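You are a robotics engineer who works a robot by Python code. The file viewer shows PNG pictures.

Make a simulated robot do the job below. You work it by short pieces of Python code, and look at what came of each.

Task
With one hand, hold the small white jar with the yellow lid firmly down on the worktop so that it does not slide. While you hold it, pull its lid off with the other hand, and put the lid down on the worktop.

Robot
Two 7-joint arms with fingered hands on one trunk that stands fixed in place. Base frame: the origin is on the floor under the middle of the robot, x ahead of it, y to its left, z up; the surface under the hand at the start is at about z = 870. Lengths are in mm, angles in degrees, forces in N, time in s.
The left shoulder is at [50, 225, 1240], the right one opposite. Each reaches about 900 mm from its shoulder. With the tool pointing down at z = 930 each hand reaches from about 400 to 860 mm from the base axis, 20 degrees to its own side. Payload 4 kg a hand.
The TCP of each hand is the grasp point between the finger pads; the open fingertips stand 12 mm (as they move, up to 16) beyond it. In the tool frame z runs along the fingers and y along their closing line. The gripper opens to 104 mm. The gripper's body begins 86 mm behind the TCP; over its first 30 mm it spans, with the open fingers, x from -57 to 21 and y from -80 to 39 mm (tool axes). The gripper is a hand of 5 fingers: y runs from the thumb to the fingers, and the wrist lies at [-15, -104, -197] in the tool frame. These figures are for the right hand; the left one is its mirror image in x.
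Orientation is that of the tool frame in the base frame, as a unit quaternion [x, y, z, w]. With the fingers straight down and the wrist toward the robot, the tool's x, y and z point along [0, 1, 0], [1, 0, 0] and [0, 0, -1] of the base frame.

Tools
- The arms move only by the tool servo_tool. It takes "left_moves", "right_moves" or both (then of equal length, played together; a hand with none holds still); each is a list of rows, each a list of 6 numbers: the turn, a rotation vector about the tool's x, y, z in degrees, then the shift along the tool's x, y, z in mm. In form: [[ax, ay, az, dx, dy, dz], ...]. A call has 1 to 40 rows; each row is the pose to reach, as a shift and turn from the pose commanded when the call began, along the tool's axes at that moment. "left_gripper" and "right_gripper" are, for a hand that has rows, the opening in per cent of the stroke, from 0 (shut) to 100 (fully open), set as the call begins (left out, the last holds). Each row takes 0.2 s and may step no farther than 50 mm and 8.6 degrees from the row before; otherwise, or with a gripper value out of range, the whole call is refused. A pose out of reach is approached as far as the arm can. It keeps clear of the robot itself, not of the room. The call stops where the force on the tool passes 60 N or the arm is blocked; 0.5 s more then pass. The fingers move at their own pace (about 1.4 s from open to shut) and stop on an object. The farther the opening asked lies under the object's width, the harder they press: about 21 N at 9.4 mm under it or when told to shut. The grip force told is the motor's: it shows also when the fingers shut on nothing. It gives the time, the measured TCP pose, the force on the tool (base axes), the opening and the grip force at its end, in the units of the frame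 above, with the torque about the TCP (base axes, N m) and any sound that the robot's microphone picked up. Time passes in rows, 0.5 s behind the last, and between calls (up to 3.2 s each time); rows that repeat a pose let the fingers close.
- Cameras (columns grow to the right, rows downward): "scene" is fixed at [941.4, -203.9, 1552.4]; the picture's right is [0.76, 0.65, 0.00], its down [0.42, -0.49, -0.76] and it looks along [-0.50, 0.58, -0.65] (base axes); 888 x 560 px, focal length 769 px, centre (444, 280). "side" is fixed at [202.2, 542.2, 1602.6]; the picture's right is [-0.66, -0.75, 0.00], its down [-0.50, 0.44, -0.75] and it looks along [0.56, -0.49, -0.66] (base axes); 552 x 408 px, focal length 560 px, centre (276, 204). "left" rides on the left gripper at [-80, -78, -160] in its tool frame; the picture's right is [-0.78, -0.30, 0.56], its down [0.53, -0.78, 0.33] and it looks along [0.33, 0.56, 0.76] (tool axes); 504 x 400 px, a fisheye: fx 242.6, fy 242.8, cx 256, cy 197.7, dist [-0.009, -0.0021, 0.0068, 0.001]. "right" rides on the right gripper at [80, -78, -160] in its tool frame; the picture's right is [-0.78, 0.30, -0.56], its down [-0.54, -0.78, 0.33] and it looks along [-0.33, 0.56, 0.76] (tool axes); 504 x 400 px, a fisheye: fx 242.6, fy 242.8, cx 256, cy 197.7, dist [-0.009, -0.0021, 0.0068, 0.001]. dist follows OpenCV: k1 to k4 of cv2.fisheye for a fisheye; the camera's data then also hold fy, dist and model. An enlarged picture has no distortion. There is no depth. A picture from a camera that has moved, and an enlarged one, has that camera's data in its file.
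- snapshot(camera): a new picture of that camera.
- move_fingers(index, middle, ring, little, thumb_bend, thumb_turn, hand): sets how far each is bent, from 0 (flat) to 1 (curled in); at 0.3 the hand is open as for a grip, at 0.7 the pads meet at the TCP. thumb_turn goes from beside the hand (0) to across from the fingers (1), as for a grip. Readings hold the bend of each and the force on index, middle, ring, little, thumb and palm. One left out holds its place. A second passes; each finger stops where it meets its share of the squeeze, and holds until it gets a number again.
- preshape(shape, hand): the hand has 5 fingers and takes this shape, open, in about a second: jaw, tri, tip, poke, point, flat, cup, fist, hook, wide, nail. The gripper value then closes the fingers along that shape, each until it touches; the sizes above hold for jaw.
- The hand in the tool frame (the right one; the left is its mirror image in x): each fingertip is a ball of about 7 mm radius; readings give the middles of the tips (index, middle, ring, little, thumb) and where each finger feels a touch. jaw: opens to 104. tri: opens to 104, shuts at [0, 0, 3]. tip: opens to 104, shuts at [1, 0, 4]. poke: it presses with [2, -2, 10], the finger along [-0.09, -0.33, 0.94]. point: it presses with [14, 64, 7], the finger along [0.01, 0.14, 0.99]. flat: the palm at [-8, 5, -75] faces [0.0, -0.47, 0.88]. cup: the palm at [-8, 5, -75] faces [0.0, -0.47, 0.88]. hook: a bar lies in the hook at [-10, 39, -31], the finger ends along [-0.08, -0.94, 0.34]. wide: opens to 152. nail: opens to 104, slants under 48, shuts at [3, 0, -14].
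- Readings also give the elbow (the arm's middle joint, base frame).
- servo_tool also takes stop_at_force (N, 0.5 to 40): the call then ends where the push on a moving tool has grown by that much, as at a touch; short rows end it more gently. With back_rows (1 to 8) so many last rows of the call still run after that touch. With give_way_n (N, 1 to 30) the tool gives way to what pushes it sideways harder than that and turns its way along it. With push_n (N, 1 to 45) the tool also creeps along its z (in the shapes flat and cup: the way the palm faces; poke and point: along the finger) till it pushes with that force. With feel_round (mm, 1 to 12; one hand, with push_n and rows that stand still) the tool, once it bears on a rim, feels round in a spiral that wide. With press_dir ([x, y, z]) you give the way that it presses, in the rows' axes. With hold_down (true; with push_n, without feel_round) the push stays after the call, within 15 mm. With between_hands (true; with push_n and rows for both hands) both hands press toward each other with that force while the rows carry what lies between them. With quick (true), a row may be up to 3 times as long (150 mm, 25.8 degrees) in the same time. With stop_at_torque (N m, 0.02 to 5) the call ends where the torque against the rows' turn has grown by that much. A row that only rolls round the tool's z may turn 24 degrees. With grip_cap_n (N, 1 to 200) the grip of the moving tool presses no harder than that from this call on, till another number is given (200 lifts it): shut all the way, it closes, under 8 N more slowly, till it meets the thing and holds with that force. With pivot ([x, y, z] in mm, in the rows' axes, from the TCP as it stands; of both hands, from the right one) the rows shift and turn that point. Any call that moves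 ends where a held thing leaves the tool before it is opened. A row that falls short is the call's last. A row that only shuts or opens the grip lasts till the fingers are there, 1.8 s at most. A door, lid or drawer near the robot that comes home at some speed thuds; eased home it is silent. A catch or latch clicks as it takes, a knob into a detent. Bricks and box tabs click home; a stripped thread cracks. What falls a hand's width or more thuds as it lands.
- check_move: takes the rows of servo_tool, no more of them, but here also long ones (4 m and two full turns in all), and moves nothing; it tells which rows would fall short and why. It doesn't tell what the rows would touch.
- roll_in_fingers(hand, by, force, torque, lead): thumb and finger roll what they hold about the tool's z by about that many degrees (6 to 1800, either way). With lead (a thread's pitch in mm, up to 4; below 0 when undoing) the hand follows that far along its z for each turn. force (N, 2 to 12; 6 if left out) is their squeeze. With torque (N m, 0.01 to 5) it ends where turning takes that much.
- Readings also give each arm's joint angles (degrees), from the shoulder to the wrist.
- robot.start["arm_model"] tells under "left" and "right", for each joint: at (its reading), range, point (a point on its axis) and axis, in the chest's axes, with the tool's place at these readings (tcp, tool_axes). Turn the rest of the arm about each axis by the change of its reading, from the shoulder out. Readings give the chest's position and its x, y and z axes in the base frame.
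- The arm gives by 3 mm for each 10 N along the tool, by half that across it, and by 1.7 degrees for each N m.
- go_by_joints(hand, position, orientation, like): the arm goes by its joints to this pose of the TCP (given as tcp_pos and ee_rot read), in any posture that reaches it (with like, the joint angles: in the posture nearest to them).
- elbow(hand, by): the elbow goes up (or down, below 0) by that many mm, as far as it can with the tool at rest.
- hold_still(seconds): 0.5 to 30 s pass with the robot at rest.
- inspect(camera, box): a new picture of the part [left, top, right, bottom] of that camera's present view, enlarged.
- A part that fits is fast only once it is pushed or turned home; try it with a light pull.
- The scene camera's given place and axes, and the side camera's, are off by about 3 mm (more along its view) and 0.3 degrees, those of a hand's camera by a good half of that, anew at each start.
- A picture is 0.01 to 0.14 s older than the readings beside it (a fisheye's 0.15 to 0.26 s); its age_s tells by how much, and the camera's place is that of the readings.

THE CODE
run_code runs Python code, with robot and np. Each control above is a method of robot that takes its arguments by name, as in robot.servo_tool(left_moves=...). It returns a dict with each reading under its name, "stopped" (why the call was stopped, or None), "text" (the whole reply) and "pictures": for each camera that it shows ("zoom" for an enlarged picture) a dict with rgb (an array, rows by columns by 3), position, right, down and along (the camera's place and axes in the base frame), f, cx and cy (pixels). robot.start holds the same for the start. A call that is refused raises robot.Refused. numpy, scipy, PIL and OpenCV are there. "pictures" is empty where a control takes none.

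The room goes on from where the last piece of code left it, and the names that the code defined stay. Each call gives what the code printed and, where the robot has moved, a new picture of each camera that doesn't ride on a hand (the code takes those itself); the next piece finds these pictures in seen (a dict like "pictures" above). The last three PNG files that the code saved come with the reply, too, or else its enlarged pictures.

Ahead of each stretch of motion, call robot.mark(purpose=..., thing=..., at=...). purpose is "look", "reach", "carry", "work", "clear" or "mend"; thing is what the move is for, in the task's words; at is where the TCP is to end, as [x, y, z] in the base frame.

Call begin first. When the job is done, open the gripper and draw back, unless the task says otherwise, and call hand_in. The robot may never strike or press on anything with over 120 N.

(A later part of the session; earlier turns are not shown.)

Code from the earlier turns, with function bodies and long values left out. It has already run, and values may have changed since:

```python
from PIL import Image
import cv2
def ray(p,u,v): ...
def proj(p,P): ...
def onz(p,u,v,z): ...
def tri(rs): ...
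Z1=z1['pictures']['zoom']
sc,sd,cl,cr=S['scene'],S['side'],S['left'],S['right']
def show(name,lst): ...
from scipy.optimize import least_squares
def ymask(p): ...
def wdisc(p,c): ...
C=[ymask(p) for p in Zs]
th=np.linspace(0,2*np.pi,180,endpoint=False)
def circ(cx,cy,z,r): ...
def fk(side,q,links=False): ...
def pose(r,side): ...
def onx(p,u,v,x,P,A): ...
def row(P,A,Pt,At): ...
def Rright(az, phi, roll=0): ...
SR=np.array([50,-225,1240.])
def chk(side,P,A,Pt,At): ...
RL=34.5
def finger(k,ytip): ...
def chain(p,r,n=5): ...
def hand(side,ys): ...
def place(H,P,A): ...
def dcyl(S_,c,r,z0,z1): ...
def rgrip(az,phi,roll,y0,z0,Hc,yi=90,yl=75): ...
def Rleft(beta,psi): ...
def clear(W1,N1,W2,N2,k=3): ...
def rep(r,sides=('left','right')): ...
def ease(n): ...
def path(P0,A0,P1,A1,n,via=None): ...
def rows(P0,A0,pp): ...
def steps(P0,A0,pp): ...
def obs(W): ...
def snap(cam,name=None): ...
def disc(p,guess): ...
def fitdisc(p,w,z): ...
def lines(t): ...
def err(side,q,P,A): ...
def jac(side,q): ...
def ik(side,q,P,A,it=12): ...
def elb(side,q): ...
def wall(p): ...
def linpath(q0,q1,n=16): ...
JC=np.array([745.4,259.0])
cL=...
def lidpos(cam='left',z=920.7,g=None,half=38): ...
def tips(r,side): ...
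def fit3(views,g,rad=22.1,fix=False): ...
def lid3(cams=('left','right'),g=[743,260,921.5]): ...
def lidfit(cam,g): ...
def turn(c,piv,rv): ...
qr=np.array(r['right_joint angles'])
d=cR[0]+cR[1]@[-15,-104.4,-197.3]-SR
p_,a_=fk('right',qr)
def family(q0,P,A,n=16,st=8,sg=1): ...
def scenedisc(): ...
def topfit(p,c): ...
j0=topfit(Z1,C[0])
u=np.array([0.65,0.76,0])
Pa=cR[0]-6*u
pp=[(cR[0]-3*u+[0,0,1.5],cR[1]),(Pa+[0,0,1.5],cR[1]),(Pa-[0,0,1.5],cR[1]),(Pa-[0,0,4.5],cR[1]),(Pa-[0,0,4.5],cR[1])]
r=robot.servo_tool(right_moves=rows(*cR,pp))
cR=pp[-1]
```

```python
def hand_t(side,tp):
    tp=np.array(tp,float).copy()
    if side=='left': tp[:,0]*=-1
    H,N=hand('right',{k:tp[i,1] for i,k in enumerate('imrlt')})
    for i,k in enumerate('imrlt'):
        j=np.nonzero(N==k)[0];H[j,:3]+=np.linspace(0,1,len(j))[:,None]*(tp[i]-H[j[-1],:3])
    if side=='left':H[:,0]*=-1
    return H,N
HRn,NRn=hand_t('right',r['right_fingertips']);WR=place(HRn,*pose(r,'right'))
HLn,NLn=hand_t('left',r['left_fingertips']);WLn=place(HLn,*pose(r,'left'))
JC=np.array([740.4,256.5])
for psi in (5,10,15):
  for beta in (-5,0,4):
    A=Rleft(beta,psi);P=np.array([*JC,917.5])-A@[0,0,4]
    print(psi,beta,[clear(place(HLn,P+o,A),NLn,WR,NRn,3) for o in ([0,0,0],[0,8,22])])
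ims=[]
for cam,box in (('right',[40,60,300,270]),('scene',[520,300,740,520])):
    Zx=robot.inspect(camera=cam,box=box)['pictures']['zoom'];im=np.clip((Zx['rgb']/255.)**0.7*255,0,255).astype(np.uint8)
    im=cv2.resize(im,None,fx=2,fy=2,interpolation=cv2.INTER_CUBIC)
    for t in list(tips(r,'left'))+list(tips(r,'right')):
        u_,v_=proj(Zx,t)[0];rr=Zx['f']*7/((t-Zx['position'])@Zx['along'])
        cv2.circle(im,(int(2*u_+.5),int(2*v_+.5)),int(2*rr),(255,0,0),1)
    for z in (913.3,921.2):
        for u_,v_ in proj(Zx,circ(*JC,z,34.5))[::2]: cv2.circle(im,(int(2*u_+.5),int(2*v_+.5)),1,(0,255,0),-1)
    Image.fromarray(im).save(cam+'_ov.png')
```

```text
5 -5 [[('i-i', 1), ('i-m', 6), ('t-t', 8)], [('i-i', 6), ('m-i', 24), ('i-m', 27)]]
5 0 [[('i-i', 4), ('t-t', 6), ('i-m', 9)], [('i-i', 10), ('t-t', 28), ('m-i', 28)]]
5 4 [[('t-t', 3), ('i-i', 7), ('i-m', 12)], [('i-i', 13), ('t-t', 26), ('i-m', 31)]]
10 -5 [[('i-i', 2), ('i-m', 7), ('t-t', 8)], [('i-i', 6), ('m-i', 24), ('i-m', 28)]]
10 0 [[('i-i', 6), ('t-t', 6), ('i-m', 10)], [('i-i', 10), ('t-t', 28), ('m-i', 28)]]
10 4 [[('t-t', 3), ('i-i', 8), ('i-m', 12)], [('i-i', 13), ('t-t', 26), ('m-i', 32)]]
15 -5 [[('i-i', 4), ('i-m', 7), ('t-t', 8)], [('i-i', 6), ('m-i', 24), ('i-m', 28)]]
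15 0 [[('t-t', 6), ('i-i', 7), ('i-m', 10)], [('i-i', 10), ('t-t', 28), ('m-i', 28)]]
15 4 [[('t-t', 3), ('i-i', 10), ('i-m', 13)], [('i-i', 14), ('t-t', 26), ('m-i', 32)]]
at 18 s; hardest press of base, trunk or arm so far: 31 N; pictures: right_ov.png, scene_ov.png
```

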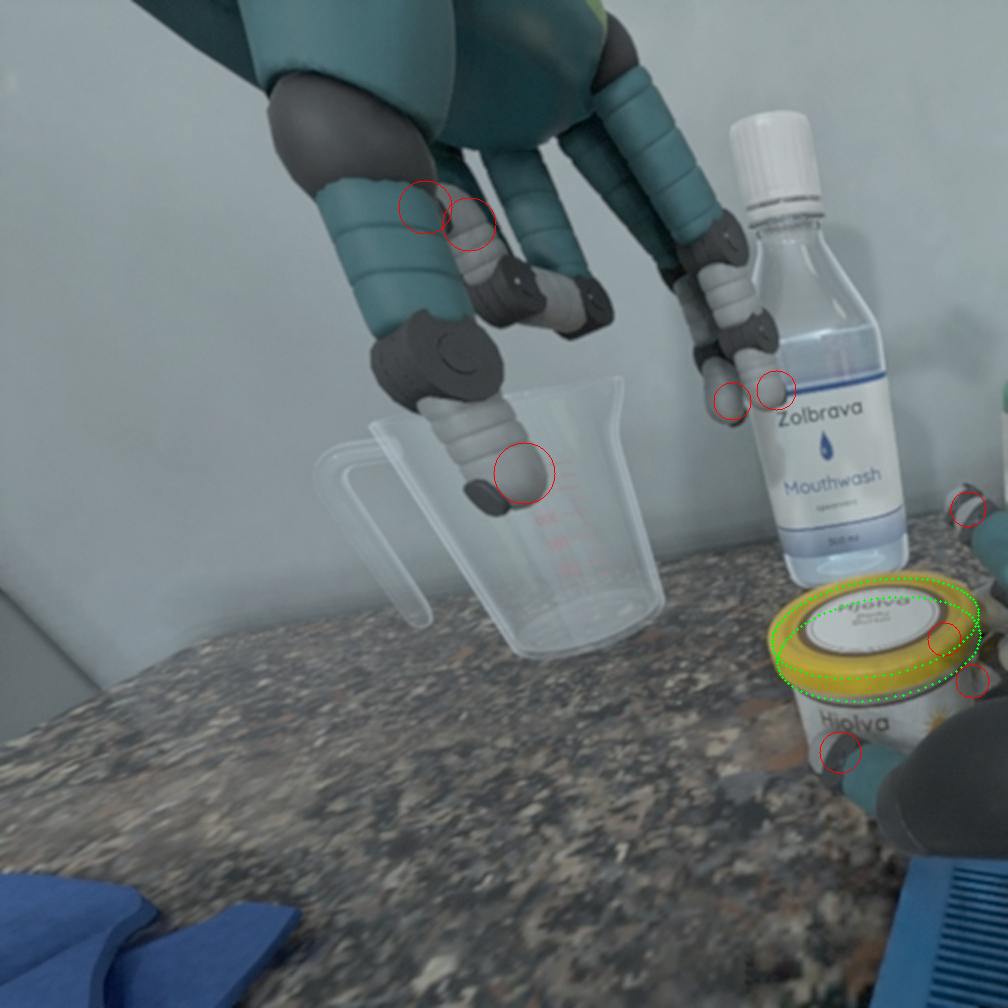

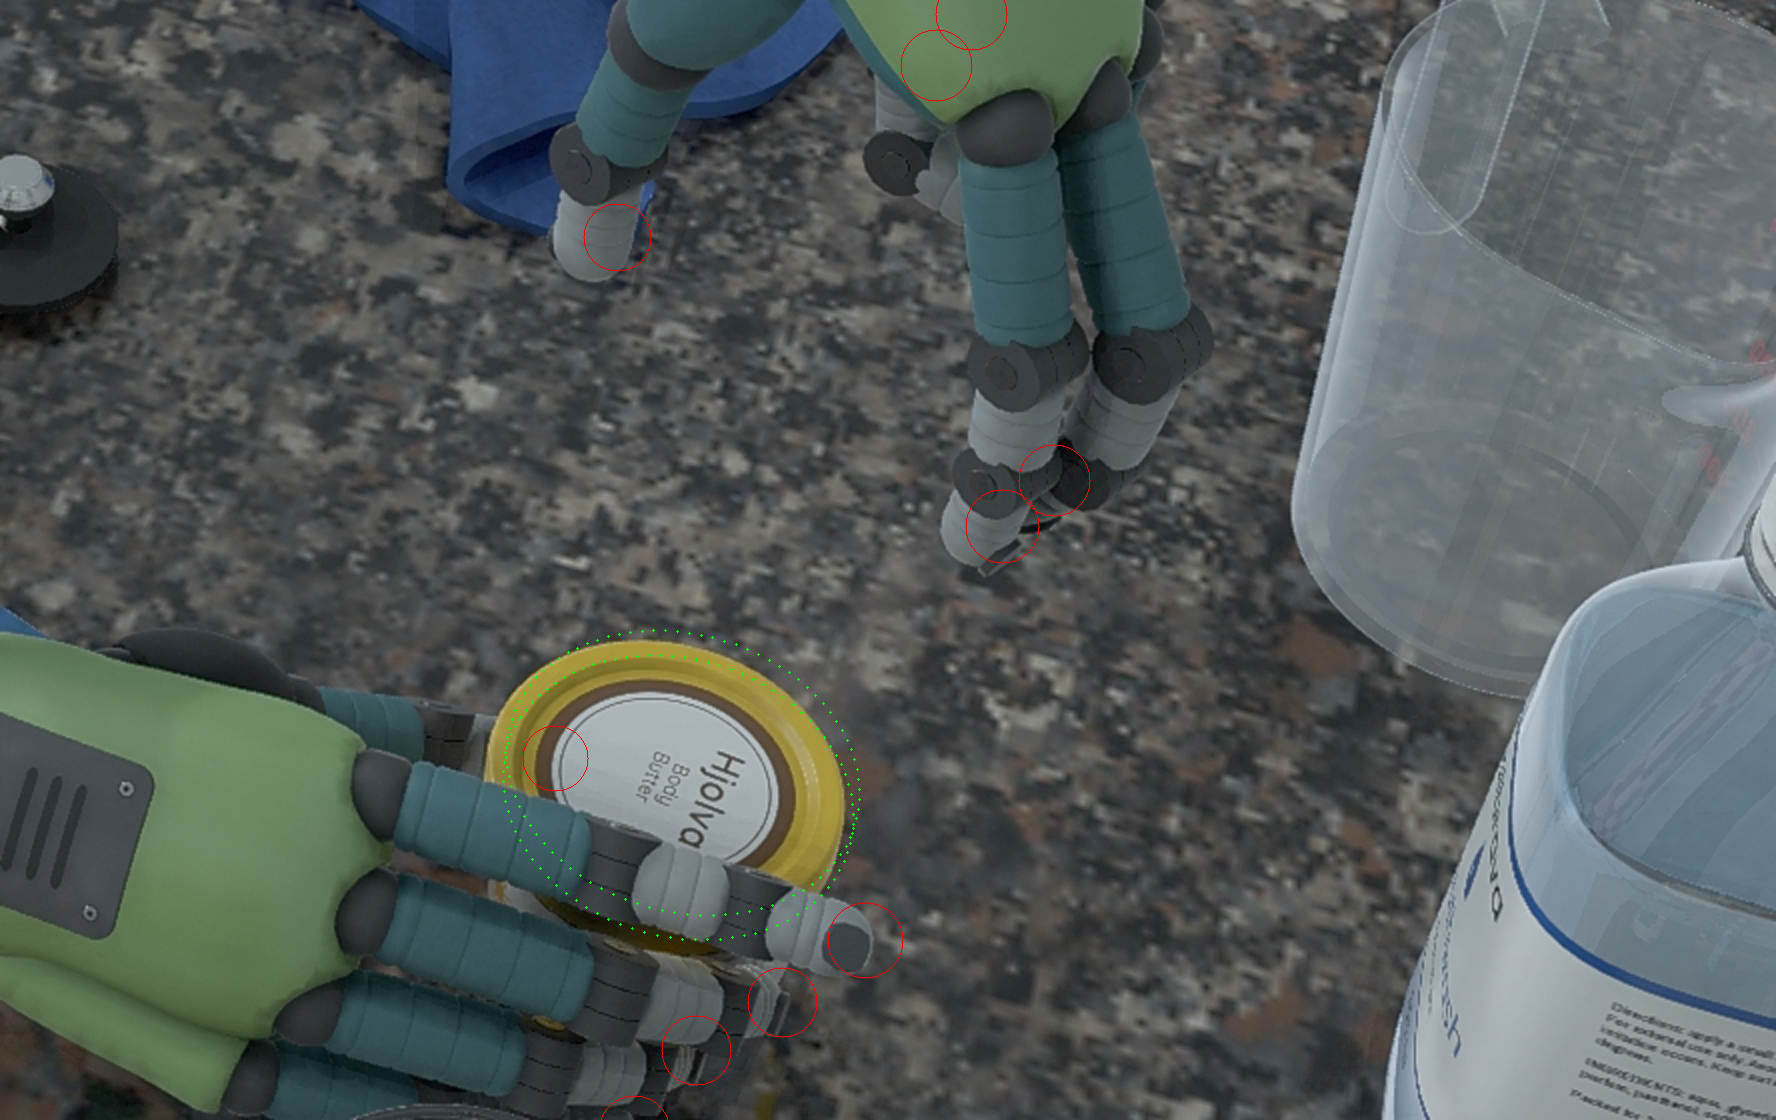

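```python
ALG=Rleft(0,10);PLG=np.array([740.6,257.3,921.5])
pl=path(*cL,PLG,ALG,8,via=PLG+[0,12,40])
PRd=cR[0]-[0,0,3.5];pr=path(*cR,PRd,cR[1],8)
ok=True
for p,a in pl:
    W2=place(HLn,p,a);dl=dcyl(W2,JC,RL,913,923).min();c_=clear(W2,NLn,WR,NRn,2);print(p.round(1),dl.round(1),c_);ok&=dl>3 and c_[0][1]>3
t=lines(robot.check_move(right_moves=rows(*cR,pr),left_moves=rows(*cL,pl))['text']);print(t)
if ok and 'short' not in t:
    robot.mark(purpose='reach',thing='yellow lid',at=[float(v) for v in PLG.round()])
    r=robot.servo_tool(right_moves=rows(*cR,pr),left_moves=rows(*cL,pl));cL=(PLG.copy(),ALG.copy());cR=pr[-1]
    print(r['text']);print(tips(r,'left'),tips(r,'right'))
    zr=robot.inspect(camera='right',box=[175,115,325,265]);zl=robot.inspect(camera='left',box=[200,160,360,330]);zs=robot.inspect(camera='scene',box=[510,385,670,525])
```

```text
[732.7 302.3 988.8] 58.2 [('i-i', 60), ('m-i', 74)]
[734.6 294.1 981.1] 50.0 [('i-i', 49), ('m-i', 63)]
[736.6 284.8 971. ] 39.9 [('i-i', 36), ('m-i', 51)]
[738.3 275.9 959.5] 28.8 [('i-i', 23), ('m-i', 39)]
[739.6 268.4 947.5] 18.3 [('i-i', 12), ('m-i', 30)]
[740.3 262.8 936.3] 10.4 [('i-i', 8), ('t-t', 21)]
[740.6 259.2 927.2] 7.1 [('i-i', 6), ('t-t', 12)]
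[740.6 257.3 921.5] 5.3 [('i-i', 6), ('t-t', 6)]
every row is in reach
time_s: 20.3
left_tcp_pos: [739.2, 256.7, 918.6]
left_ee_rot: [0.705, 0.704, -0.062, 0.062]
left_wrist_force: [0.3, 0.0, 0.6]
left_ft_torque: [-0.02, 0.0, 0.01]
left_finger_gap: 82.3
left_gripper_force: 0.0
left_shape: tri
left_bend: [0.38, 0.38, 0.95, 0.96, 0.39, 0.98]
left_finger forces: [0.0, 0.0, 0.0, 0.1, 0.0, 0.0]
left_fingertips: [[-9.7, 48.3, 4.4], [8.8, 48.0, 3.1], [25.3, -7.2, -54.4], [35.6, -8.1, -61.6], [0.2, -49.6, 3.6]]
left_joint angles: [52.9, 25.9, -33.5, 61.2, 42.2, -63.1, 16.5]
left_elbow: [316.3, 366.9, 1060.7]
right_tcp_pos: [710.0, 253.2, 882.7]
right_ee_rot: [0.614, 0.645, 0.424, -0.164]
right_wrist_force: [-1.1, -0.2, 14.8]
right_ft_torque: [-0.08, -0.47, -0.02]
right_finger_gap: 87.7
right_gripper_force: 18.2
right_shape: fingers
right_bend: [0.0, 0.27, 0.35, 0.3, 0.7, 0.95]
right_finger forces: [0.1, 10.2, 7.7, 0.0, 18.7, 0.1]
right_fingertips: [[11.6, 98.1, -26.1], [-12.3, 64.6, 3.9], [-28.2, 52.7, 0.1], [-43.1, 57.0, -18.7], [12.5, -1.1, 1.2]]
right_touch: [-, [-11.9, 60.9, 2.2], [-24.4, 49.9, 1.8], -, [11.2, 4.0, 1.4]]
right_joint angles: [54.9, -18.3, -67.8, 25.6, -51.0, -10.1, 149.3]
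right_elbow: [320.4, -98.2, 1057.3]
left joints allow a turn about the tool's z of: [50.0, -80.0]
right joints allow a turn about the tool's z of: [0.0, 0.0]
chest position: [-1.3, 0.3, 1239.9]
chest axes: [[1.0, 0.0, 0.0008], [0.0, 1.0, 0.0003], [-0.0008, -0.0003, 1.0]]
hardest press of base, trunk or arm so far: 31 N
stops so far: 1
[[787.5 246.3 916. ]
 [787.2 264.8 914. ]
 [732.  291.1 967.7]
 [731.2 302.5 973. ]
 [689.6 256.3 915. ]] [[791.1 230.1 940.4]
 [773.7 240.7 893.7]
 [764.5 228.9 880.2]
 [765.6 204.6 881.8]
 [706.9 262.4 890.8]]
at 20 s; hardest press of base, trunk or arm so far: 31 N; pictures: scene, side, 157_zoom.png, 158_zoom.png, 159_zoom.png
```

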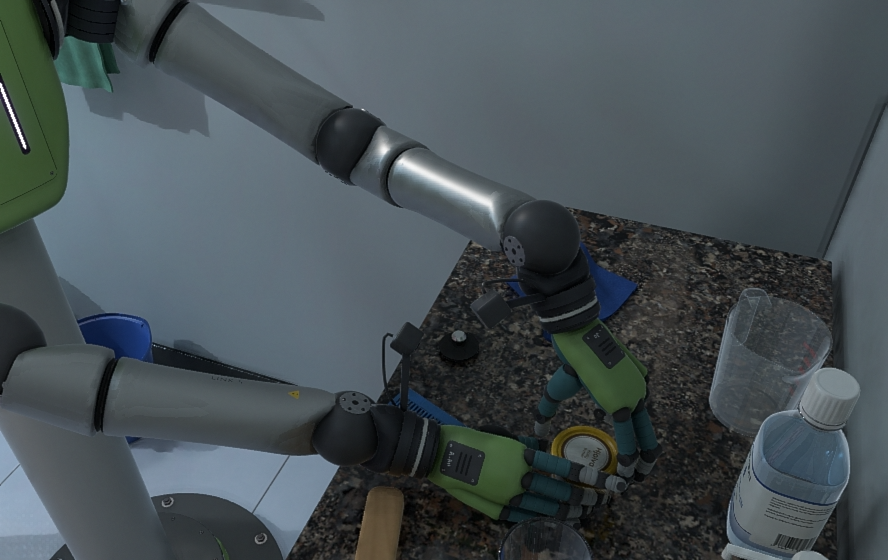

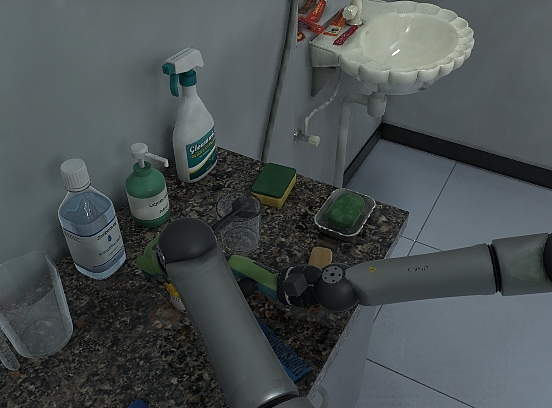

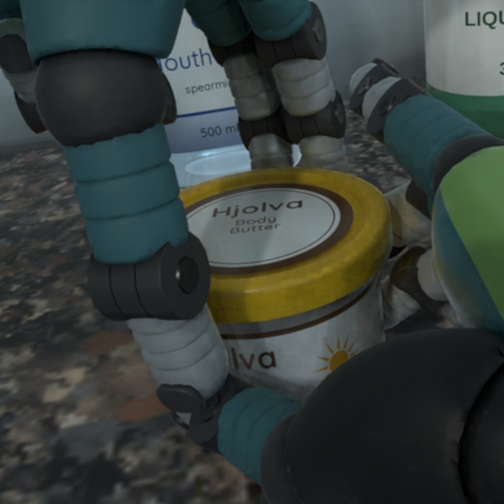

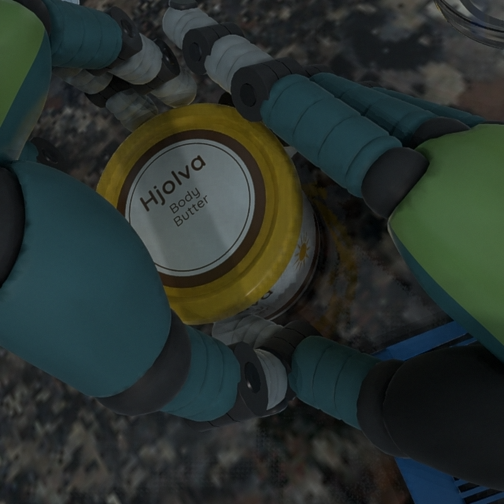

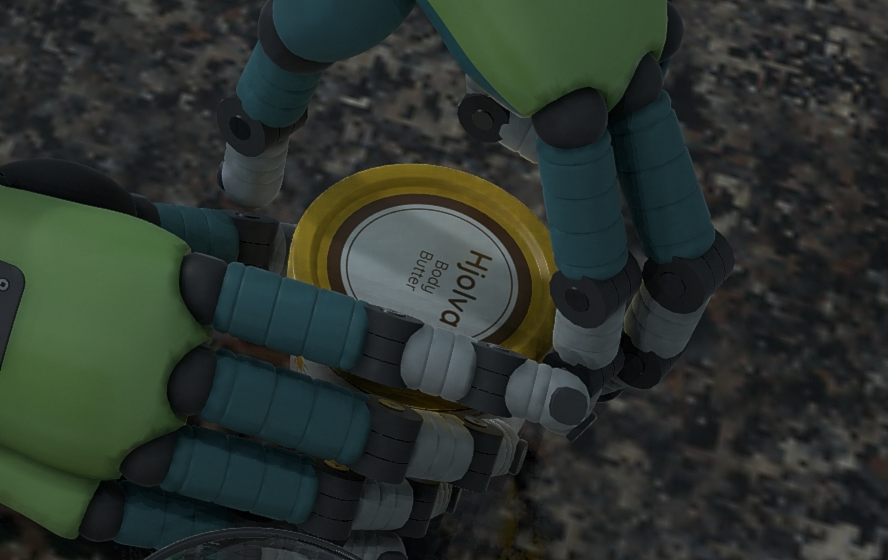

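```python
robot.mark(purpose='reach',thing='yellow lid',at=[float(v) for v in PLG.round()])
r=robot.servo_tool(left_moves=[[0]*6]*3,left_gripper=50)
print(r['text']);print(tips(r,'left'),tips(r,'right'))
zr=robot.inspect(camera='right',box=[190,130,310,250]);zl=robot.inspect(camera='left',box=[200,160,360,330]);zs=robot.inspect(camera='scene',box=[510,385,670,525])
```

```text
time_s: 21.9
left_tcp_pos: [739.6, 256.4, 918.7]
left_ee_rot: [0.705, 0.704, -0.062, 0.062]
left_wrist_force: [1.7, -0.5, 0.2]
left_mean force: [1.54, -0.08, 0.06]
left_ft_torque: [0.01, 0.05, -0.04]
left_finger_gap: 63.9
left_gripper_force: 21.4
left_shape: tri
left_bend: [0.43, 0.43, 1.0, 1.0, 0.48, 0.99]
left_finger forces: [10.5, 10.5, 0.0, 0.1, 19.0, 0.1]
left_fingertips: [[-8.9, 41.2, 3.9], [8.7, 41.6, 3.4], [25.1, -6.6, -63.0], [35.8, -8.4, -68.3], [0.1, -36.8, 3.5]]
left_touch: [[-7.6, 38.0, 3.4], [9.3, 38.3, 3.7], -, -, [0.1, -32.2, 3.0]]
left_joint angles: [53.0, 25.8, -33.5, 61.1, 42.3, -63.1, 16.4]
left_elbow: [314.9, 367.7, 1063.5]
right_tcp_pos: [709.9, 253.2, 882.7]
right_ee_rot: [0.614, 0.646, 0.424, -0.164]
right_wrist_force: [-1.1, -1.2, 14.1]
right_mean force: [-1.47, -0.68, 14.37]
right_ft_torque: [-0.1, -0.49, -0.02]
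right_finger_gap: 87.7
right_gripper_force: 18.3
right_shape: fingers
right_bend: [0.0, 0.27, 0.35, 0.3, 0.7, 0.95]
right_finger forces: [0.1, 10.3, 7.6, 0.0, 19.0, 0.0]
right_fingertips: [[11.6, 98.1, -26.1], [-12.3, 64.6, 3.9], [-28.2, 52.7, 0.1], [-43.1, 57.0, -18.7], [12.5, -1.1, 1.2]]
right_touch: [-, [-10.4, 60.7, 2.6], [-24.8, 50.2, 0.9], -, [11.1, 4.1, 1.4]]
right_joint angles: [54.9, -18.3, -67.8, 25.6, -51.0, -10.1, 149.3]
right_elbow: [321.8, -99.8, 1056.8]
left joints allow a turn about the tool's z of: [50.0, -80.0]
chest position: [-1.2, 0.2, 1239.9]
chest axes: [[1.0, 0.0, 0.0007], [0.0, 1.0, 0.0003], [-0.0007, -0.0003, 1.0]]
hardest press of base, trunk or arm so far: 31 N
stops so far: 1
[[780.8 246.9 916.4]
 [781.2 264.3 913.8]
 [733.  292.1 976.3]
 [731.3 303.6 979.7]
 [702.8 255.9 915.2]] [[791.  230.2 940.5]
 [773.6 240.8 893.8]
 [764.5 228.9 880.2]
 [765.5 204.6 881.9]
 [706.8 262.4 890.8]]
at 22 s; hardest press of base, trunk or arm so far: 31 N; pictures: scene, side, 162_zoom.png, 163_zoom.png, 164_zoom.png
```

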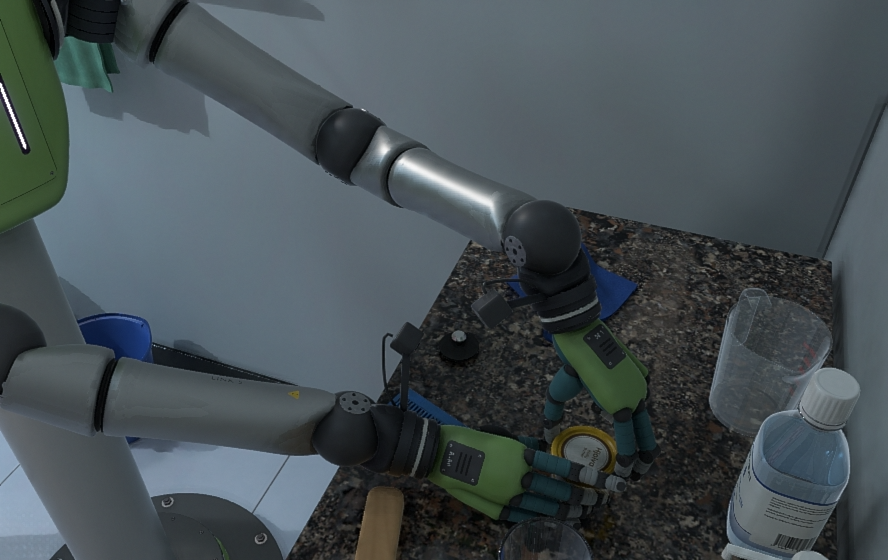

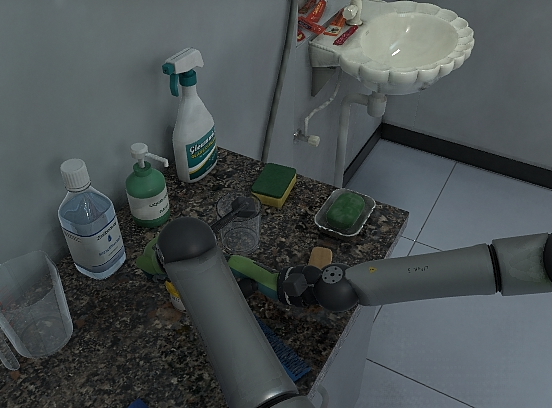

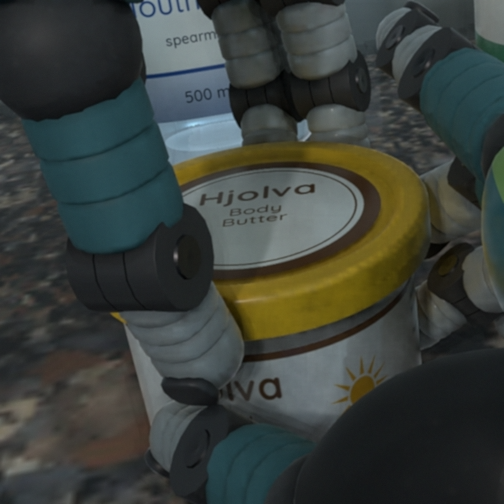

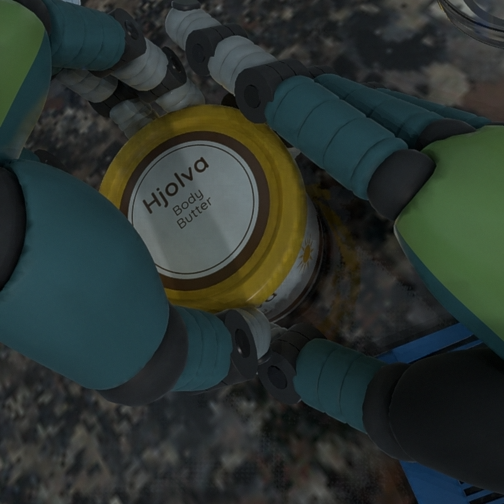

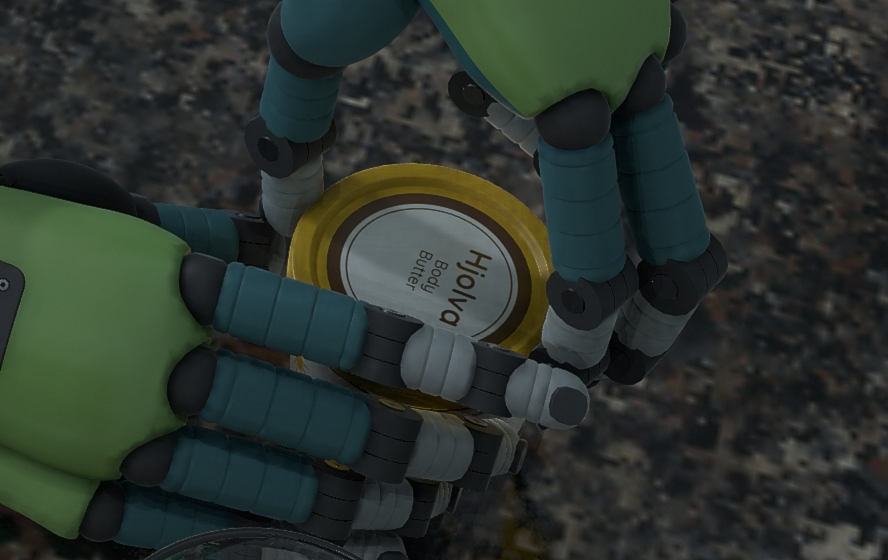

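```python
hs=[1.5,3,4.5,6,7.5,9,10.5,12,14,17,21,25]
pl=[(cL[0]+[0,0,h],cL[1]) for h in hs]
pr=[(cR[0]-[0,0,min(3,1.0*(i+1))],cR[1]) for i in range(len(hs))]
t=lines(robot.check_move(right_moves=rows(*cR,pr),left_moves=rows(*cL,pl))['text']);print(t)
assert 'short' not in t
robot.mark(purpose='work',thing='pull the yellow lid off',at=[float(v) for v in (pl[-1][0]-[0,0,3]).round()])
r=robot.servo_tool(right_moves=rows(*cR,pr),left_moves=rows(*cL,pl),stop_at_force=17)
print(r['text']);print(tips(r,'left'),tips(r,'right'))
zr=robot.inspect(camera='right',box=[180,110,320,250]);zl=robot.inspect(camera='left',box=[200,160,360,330]);zs=robot.inspect(camera='scene',box=[510,385,670,525])
```

```text
every row is in reach
time_s: 25.2
left_tcp_pos: [741.3, 257.4, 946.7]
left_ee_rot: [0.705, 0.704, -0.061, 0.062]
left_wrist_force: [0.7, -0.2, -0.3]
left_ft_torque: [-0.02, -0.01, 0.01]
left_finger_gap: 56.6
left_gripper_force: 9.4
left_shape: tri
left_bend: [0.44, 0.49, 1.0, 1.0, 0.5, 1.0]
left_finger forces: [6.8, 2.1, 0.1, 0.0, 8.0, 0.0]
left_fingertips: [[-8.9, 41.2, 3.9], [9.0, 33.4, 3.9], [25.2, -5.1, -65.1], [36.7, -5.3, -69.6], [-0.5, -35.5, 2.9]]
left_touch: [[-7.3, 37.2, 3.5], [5.7, 39.6, -5.6], -, -, [0.2, -31.1, 2.5]]
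left_joint angles: [54.8, 26.3, -33.0, 62.7, 42.5, -66.2, 17.1]
left_elbow: [319.5, 371.5, 1068.4]
right_tcp_pos: [709.9, 254.5, 880.4]
right_ee_rot: [0.612, 0.646, 0.425, -0.164]
right_wrist_force: [-2.4, -0.5, 17.0]
right_ft_torque: [-0.11, -0.6, 0.02]
right_finger_gap: 87.1
right_gripper_force: 18.2
right_shape: fingers
right_bend: [0.0, 0.26, 0.35, 0.3, 0.7, 0.93]
right_finger forces: [0.0, 10.0, 7.3, 0.0, 18.7, 0.0]
right_fingertips: [[11.6, 98.1, -26.1], [-11.3, 65.8, 2.6], [-27.3, 53.5, -0.7], [-43.1, 57.0, -18.7], [13.9, -0.2, 1.2]]
right_touch: [-, [-10.6, 61.9, 3.4], [-25.4, 49.2, 1.3], -, [13.4, 5.1, 0.5]]
right_joint angles: [57.1, -18.4, -77.6, 23.8, -54.6, -11.6, 163.2]
right_elbow: [327.2, -96.2, 1067.7]
left joints allow a turn about the tool's z of: [50.0, -80.0]
right joints allow a turn about the tool's z of: [0.0, 0.0]
chest position: [-0.9, -0.8, 1238.5]
chest axes: [[1.0, 0.0, 0.001], [0.0, 1.0, 0.0003], [-0.001, -0.0003, 1.0]]
heard: pop
hardest press of base, trunk or arm so far: 31 N
stops so far: 1
[[ 782.5  247.9  944.5]
 [ 774.7  265.5  941.4]
 [ 736.2  293.5 1006.4]
 [ 736.   305.6 1008.9]
 [ 705.8  256.5  943.9]] [[790.9 231.6 938.4]
 [774.2 241.8 893.5]
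 [764.8 230.2 879.5]
 [765.7 206.1 879.6]
 [707.4 264.5 889.8]]
at 25 s; hardest press of base, trunk or arm so far: 31 N; pictures: scene, side, 168_zoom.png, 169_zoom.png, 170_zoom.png
```

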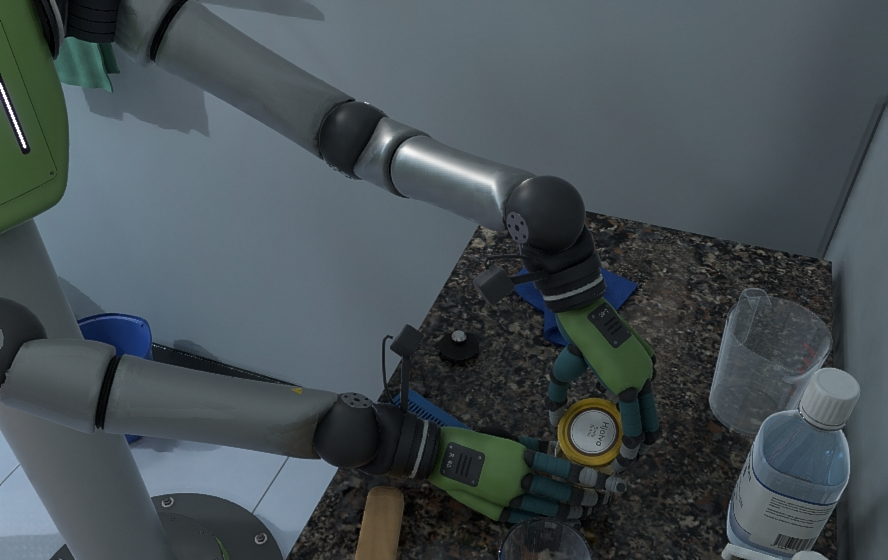

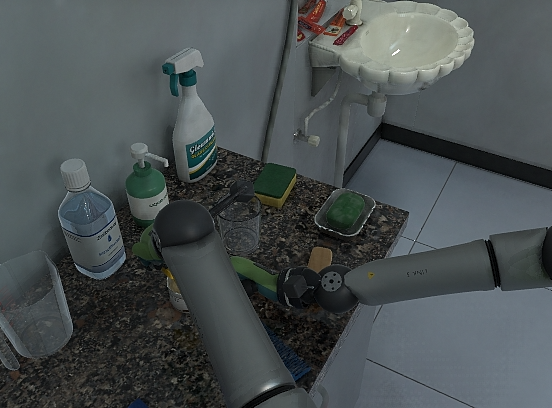

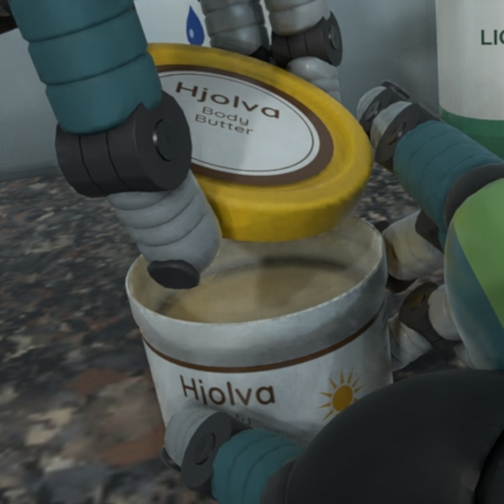

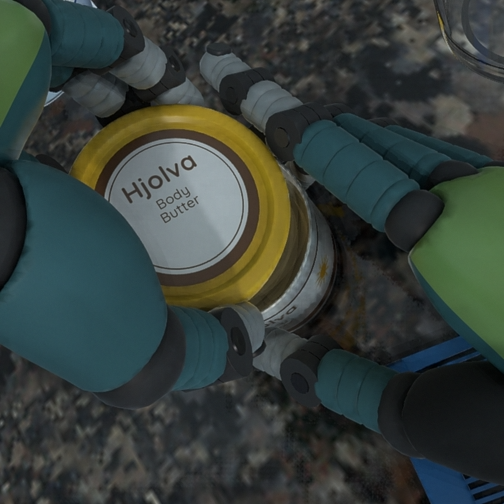

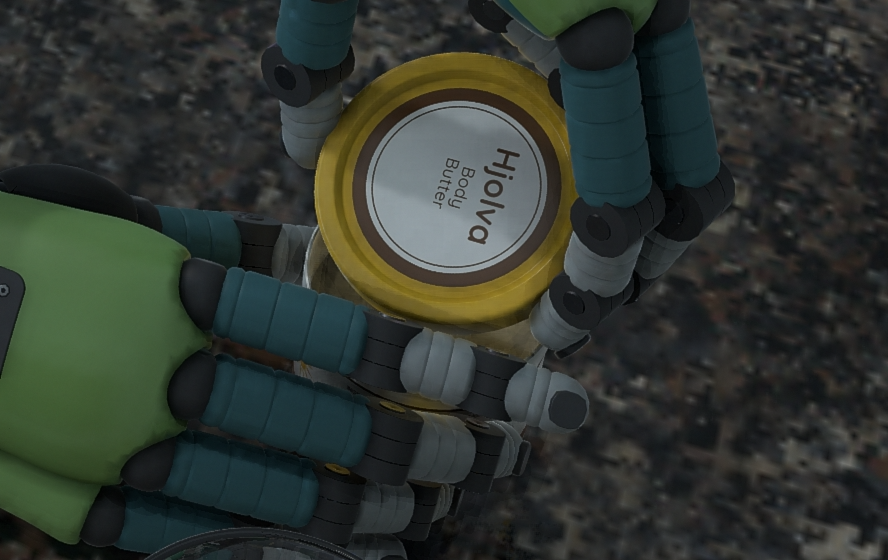

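```python
cL=pl[-1];cR=pr[-1]
def wcont(Zx):
    hsv=cv2.cvtColor(Zx['rgb'],cv2.COLOR_RGB2HSV)
    m=((hsv[...,1]<70)&(hsv[...,2]>72)).astype(np.uint8)
    mm=np.zeros_like(m);cv2.fillPoly(mm,[cv2.convexHull(ymask(Zx).astype(np.int32))],1);m*=cv2.erode(mm,np.ones((21,21)))
    m=cv2.morphologyEx(m,cv2.MORPH_CLOSE,np.ones((5,5)))
    cs,_=cv2.findContours(m,cv2.RETR_EXTERNAL,cv2.CHAIN_APPROX_NONE)
    return max(cs,key=cv2.contourArea)[:,0,:].astype(float)
V=[(z['pictures']['zoom'],wcont(z['pictures']['zoom'])) for z in (zr,zl,zs)]
def fit3b(views,g,n0):
    def res(x):
        n=np.array([x[3],x[4],1]);n=n/np.linalg.norm(n);o=[]
        for p,w in views:
            D=np.array([ray(p,u,v)[1] for u,v in w[::4]]);O=p['position']
            Q=O+D*((x[:3]-O)@n/(D@n))[:,None];o.append(np.linalg.norm(Q-x[:3],axis=1)-22.1)
        return np.concatenate(o)
    x=[*g,*n0]
    for fs in (2,0.5,0.15): f=least_squares(res,x,loss='cauchy',f_scale=fs,x_scale=[1,1,1,.02,.02]);x=f.x
    n=np.array([x[3],x[4],1]);n/=np.linalg.norm(n)
    return x[:3].round(1),n.round(3),np.degrees(np.arccos(n[2])).round(1),np.median(np.abs(f.fun)).round(2)
for v in V: print(fit3b([v],[743,255,950],[0,-0.4]))
print(fit3b(V[:2],[743,255,950],[0,-0.4]))
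```

```text
(array([738.2, 258.3, 956.5]), array([-0.079, -0.418,  0.905]), np.float64(25.2), np.float64(0.18))
(array([743.8, 259.3, 951.9]), array([-0.082, -0.419,  0.904]), np.float64(25.3), np.float64(0.09))
(array([739.9, 256.2, 951.9]), array([-0.076, -0.428,  0.9  ]), np.float64(25.8), np.float64(0.05))
(array([742.6, 258.6, 955. ]), array([-0.075, -0.447,  0.891]), np.float64(27.0), np.float64(0.27))
at 25 s; hardest press of base, trunk or arm so far: 31 N; pictures: none, as the robot has not moved
```

```python
Pm,Am=pose(r,'left');nl=np.array([-0.08,-0.42,0.904]);nl/=np.linalg.norm(nl)
e1=np.cross(nl,[0,0,1]);e1/=np.linalg.norm(e1);e2=np.cross(nl,e1)
rim=np.array([742,258.5,953.5])-7.6*nl+34.5*(np.outer(np.cos(th),e1)+np.outer(np.sin(th),e2))
rimT=(rim-Pm)@Am;tpT=np.array(r['left_fingertips'])
AP=Rleft(0,16)
lo_lid=(rimT@AP.T)[:,2].min();lo_tip=(tpT@AP.T)[:,2].min()-7;print(lo_lid,lo_tip)
zc=871.5-min(lo_lid,lo_tip)
PP=np.array([705,358,zc+8])
pl=path(*cL,PP,AP,9,via=[716,368,968])
HLn,NLn=hand_t('left',r['left_fingertips']);WR=place(hand_t('right',r['right_fingertips'])[0],*pose(r,'right'))
ok=True
for p,a in pl:
    W2=place(HLn,p,a);Rm=np.c_[rimT@a.T+p,np.zeros(len(th))]
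    dj=min(dcyl(W2,JC,32,870,922).min(),dcyl(Rm,JC,32,870,922).min());c_=clear(W2,NLn,WR,NRn,1)
    print(p.round(),dj.round(1),c_,obs(W2)['jug']);ok&=dj>6
t=lines(robot.check_move(left_moves=rows(*cL,pl))['text']);print(t)
if ok and 'short' not in t:
    robot.mark(purpose='carry',thing='yellow lid',at=[705,358,float(round(zc))])
    r=robot.servo_tool(left_moves=rows(*cL,pl));cL=pl[-1];rep(r,('left',))
    if r['stopped'] is None:
        pl=[(cL[0]-[0,0,h],AP) for h in (3,5.5,7.5,9,10.5,12,13.5)]
        r=robot.servo_tool(left_moves=rows(*cL,pl),stop_at_force=2.5)
        print(r['text']);print(tips(r,'left'))
    uv=proj(sc,[705,358,880])[0]
    zs=robot.inspect(camera='scene',box=[int(uv[0]-90),int(uv[1]-70),int(uv[0]+90),int(uv[1]+130)])
    a=snap('right');zl=robot.inspect(camera='left',box=[200,160,360,330])
```

```text
-11.983082190011228 -13.229656816512435
[738. 270. 949.] 12.1 [('i-i', 19)] 81
[733. 290. 951.] 14.5 [('i-i', 38)] 67
[728. 311. 951.] 14.9 [('i-i', 60)] 52
[722. 330. 947.] 19.7 [('t-t', 72)] 42
[717. 345. 939.] 31.0 [('t-t', 80)] 36
[712. 354. 928.] 40.4 [('i-t', 85)] 35
[709. 358. 914.] 45.3 [('i-t', 83)] 36
[706. 359. 902.] 46.5 [('i-t', 80)] 37
[705. 358. 893.] 46.1 [('i-t', 78)] 39
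every row is in reach
t 27.5 stopped None
left {'tcp_pos': [704.0, 358.7, 892.8], 'ee_rot': [0.701, 0.7, -0.097, 0.098], 'wrist_force': [0.0, 0.2, -0.2], 'ft_torque': [-0.02, -0.01, -0.02], 'finger_gap': 56.9, 'gripper_force': 10.7, 'shape': 'tri', 'bend': [0.44, 0.5, 1.0, 1.0, 0.5, 1.0], 'finger forces': [8.4, 2.1, 0.0, 0.0, 10.3, 0.0], 'fingertips': [[-8.9, 41.2, 3.9], [9.6, 32.5, 4.4], [24.9, -3.8, -65.1], [36.7, -5.3, -69.6], [-0.1, -35.6, 3.6]], 'touch': [[-7.5, 37.2, 3.1], [6.0, 39.1, -6.0], None, None, [0.2, -31.2, 2.7]], 'joint angles': [45.6, 34.7, -24.5, 60.0, 55.8, -60.4, 3.0], "joints allow a turn about the tool's z of": [40.0, -100.0]}
time_s: 29.1
left_tcp_pos: [704.3, 357.8, 884.8]
left_ee_rot: [0.701, 0.7, -0.097, 0.098]
left_wrist_force: [0.9, 0.9, 1.5]
left_ft_torque: [0.04, -0.06, 0.01]
left_finger_gap: 56.7
left_gripper_force: 11.5
left_shape: tri
left_bend: [0.44, 0.5, 1.0, 1.0, 0.5, 1.0]
left_finger forces: [8.5, 3.8, 0.1, 0.0, 10.6, 0.0]
left_fingertips: [[-8.9, 41.2, 3.9], [9.6, 32.5, 4.4], [24.9, -3.8, -65.1], [36.7, -5.3, -69.6], [-0.1, -35.6, 3.6]]
left_touch: [[-7.8, 37.2, 2.9], [9.1, 36.0, 1.2], -, -, [0.1, -30.1, 2.4]]
left_joint angles: [45.4, 34.2, -24.5, 59.1, 55.8, -59.4, 2.3]
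left_elbow: [271.3, 415.7, 1048.0]
right_tcp_pos: [711.9, 255.0, 881.3]
right_ee_rot: [0.609, 0.648, 0.429, -0.16]
right_wrist_force: [-2.5, -0.8, 7.8]
right_ft_torque: [0.0, -0.18, 0.02]
right_finger_gap: 87.4
right_gripper_force: 18.6
right_shape: fingers
right_bend: [0.0, 0.27, 0.36, 0.31, 0.7, 0.94]
right_finger forces: [0.1, 10.0, 8.0, 0.1, 19.2, 0.0]
right_fingertips: [[11.6, 98.1, -26.1], [-12.6, 64.8, 3.8], [-29.0, 52.3, 0.2], [-43.1, 57.0, -18.7], [14.1, -0.5, 1.2]]
right_touch: [-, [-10.7, 60.9, 3.4], [-26.1, 49.2, 1.8], -, [11.8, 3.8, 1.9]]
right_joint angles: [57.0, -18.3, -77.3, 24.1, -55.7, -11.9, 163.6]
right_elbow: [326.6, -96.8, 1066.3]
left joints allow a turn about the tool's z of: [40.0, -100.0]
chest position: [-1.0, -0.3, 1240.6]
chest axes: [[1.0, -0.0001, 0.0005], [0.0001, 1.0, 0.0003], [-0.0005, -0.0003, 1.0]]
hardest press of base, trunk or arm so far: 31 N
stops so far: 1
stopped in row 6 (left hand): the force on the tool changed by as much as was asked; the commanded pose now lies on the row's line, as far along as the tool got
[[745.5 348.1 883.5]
 [736.8 365.8 878. ]
 [700.5 399.5 940.6]
 [699.  412.1 941.7]
 [668.7 356.8 881.3]]
at 29 s; hardest press of base, trunk or arm so far: 31 N; pictures: scene, side, right.png
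```

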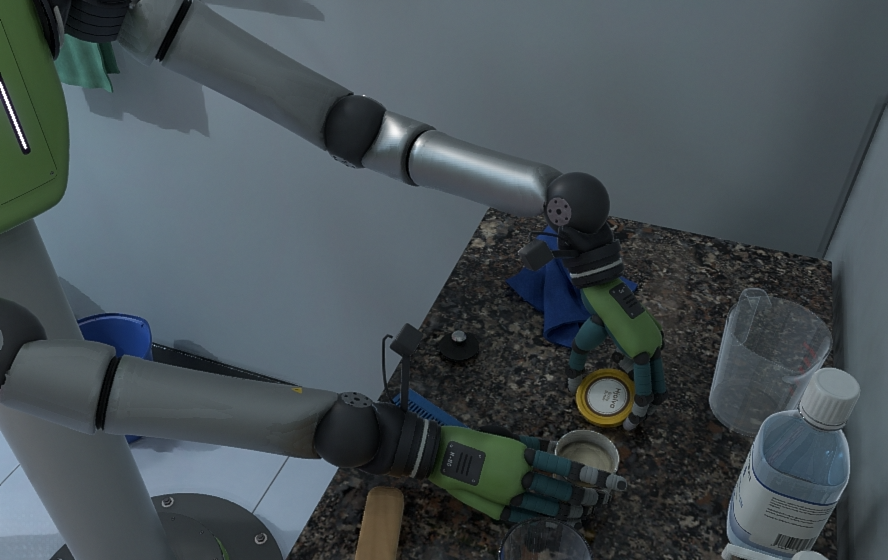

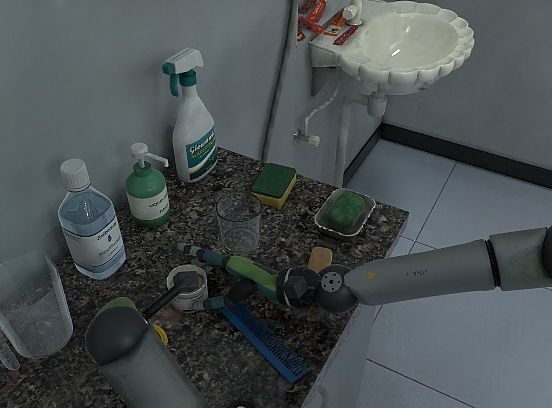

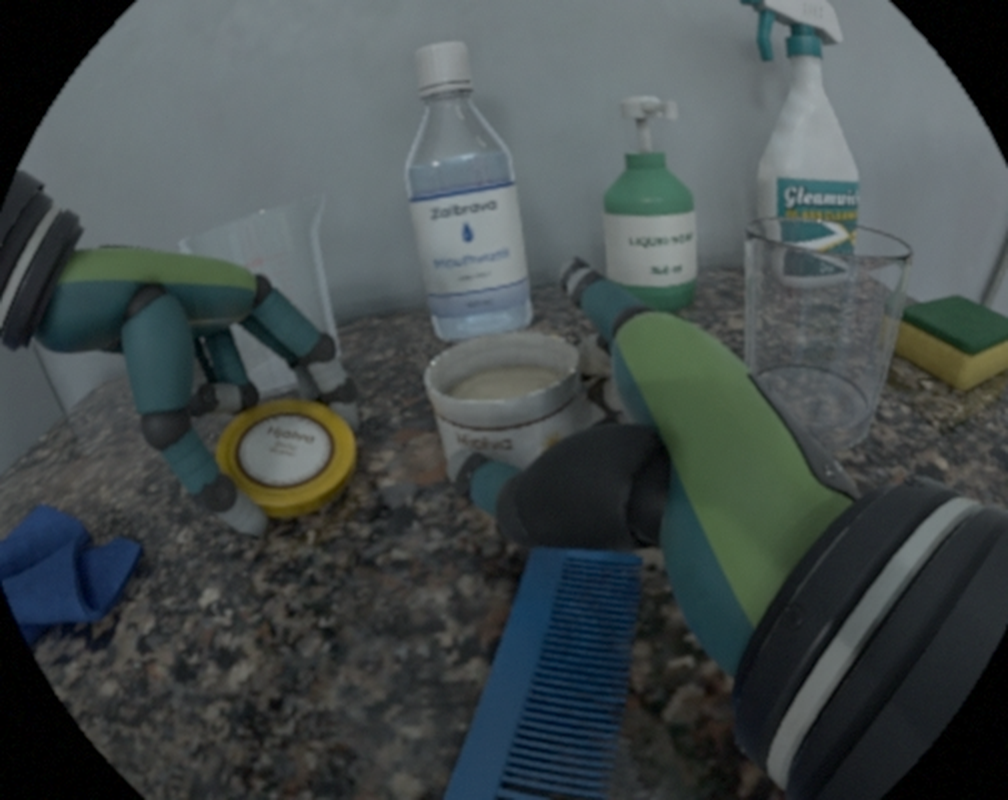

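```python
cL=(pose(r,'left')[0],AP);cR=pose(r,'right')
Pend=np.array([660,385,1020.])
pl=[(cL[0]+[0,0,h],AP) for h in (1,1.5,1.5,2)]
pl+=path(pl[-1][0],AP,Pend,AP,7,via=cL[0]+[0,8,90])
pr=[(cR[0]+[0,0,h],cR[1]) for h in (0,0,0,0,0,1,2,3,4,4,4)]
t=lines(robot.check_move(right_moves=rows(*cR,pr),left_moves=rows(*cL,pl))['text']);print(t,steps(*cL,pl))
assert 'short' not in t
robot.mark(purpose='clear',thing='yellow lid',at=[float(v) for v in Pend])
r=robot.servo_tool(right_moves=rows(*cR,pr),left_moves=rows(*cL,pl),left_gripper=92);cL=pl[-1];cR=pr[-1]
print(r['text']);print(tips(r,'right'))
zs=robot.inspect(camera='scene',box=[510,350,700,530]);a=snap('right')
```

```text
every row is in reach (np.float64(27.115076780951725), np.float64(3.9956297167258295e-15))
time_s: 31.8
left_tcp_pos: [663.2, 386.0, 1017.6]
left_ee_rot: [0.701, 0.7, -0.097, 0.098]
left_wrist_force: [1.1, -0.7, 0.3]
left_ft_torque: [0.02, 0.0, -0.01]
left_finger_gap: 96.5
left_gripper_force: 0.1
left_shape: tri
left_bend: [0.32, 0.33, 0.95, 0.96, 0.33, 0.98]
left_finger forces: [0.0, 0.0, 0.1, 0.0, 0.0, 0.0]
left_fingertips: [[-9.1, 55.9, 3.7], [8.8, 54.8, 4.3], [24.9, -7.0, -56.4], [35.9, -9.1, -61.1], [0.1, -56.4, 2.9]]
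left_joint angles: [47.7, 44.2, -20.0, 76.5, 59.4, -75.5, 10.9]
left_elbow: [251.6, 464.8, 1079.8]
right_tcp_pos: [712.9, 254.8, 883.7]
right_ee_rot: [0.612, 0.647, 0.425, -0.162]
right_wrist_force: [-0.5, 0.9, 2.1]
right_ft_torque: [-0.03, -0.08, 0.02]
right_finger_gap: 88.1
right_gripper_force: 17.9
right_shape: fingers
right_bend: [0.0, 0.27, 0.36, 0.31, 0.7, 0.95]
right_finger forces: [0.1, 9.9, 7.7, 0.1, 18.5, 0.0]
right_fingertips: [[11.6, 98.1, -26.1], [-13.0, 64.1, 3.7], [-29.1, 51.9, -0.2], [-43.1, 57.0, -18.7], [12.7, -0.8, 2.2]]
right_touch: [-, [-12.3, 59.6, 3.2], [-27.1, 49.6, 1.2], -, [11.3, 3.5, 1.4]]
right_joint angles: [57.3, -17.8, -77.7, 25.2, -50.9, -12.0, 159.6]
right_elbow: [328.3, -99.1, 1067.3]
left joints allow a turn about the tool's z of: [70.0, -130.0]
right joints allow a turn about the tool's z of: [0.0, 0.0]
chest position: [-0.6, -0.0, 1240.6]
chest axes: [[1.0, 0.0, 0.0001], [0.0, 1.0, 0.0], [-0.0001, 0.0, 1.0]]
hardest press of base, trunk or arm so far: 31 N
stops so far: 1
[[793.7 232.  942. ]
 [776.2 242.  894.6]
 [766.9 229.9 880.8]
 [768.6 206.3 883.3]
 [710.3 264.8 891.4]]
at 32 s; hardest press of base, trunk or arm so far: 31 N; pictures: scene, side, right.png
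```

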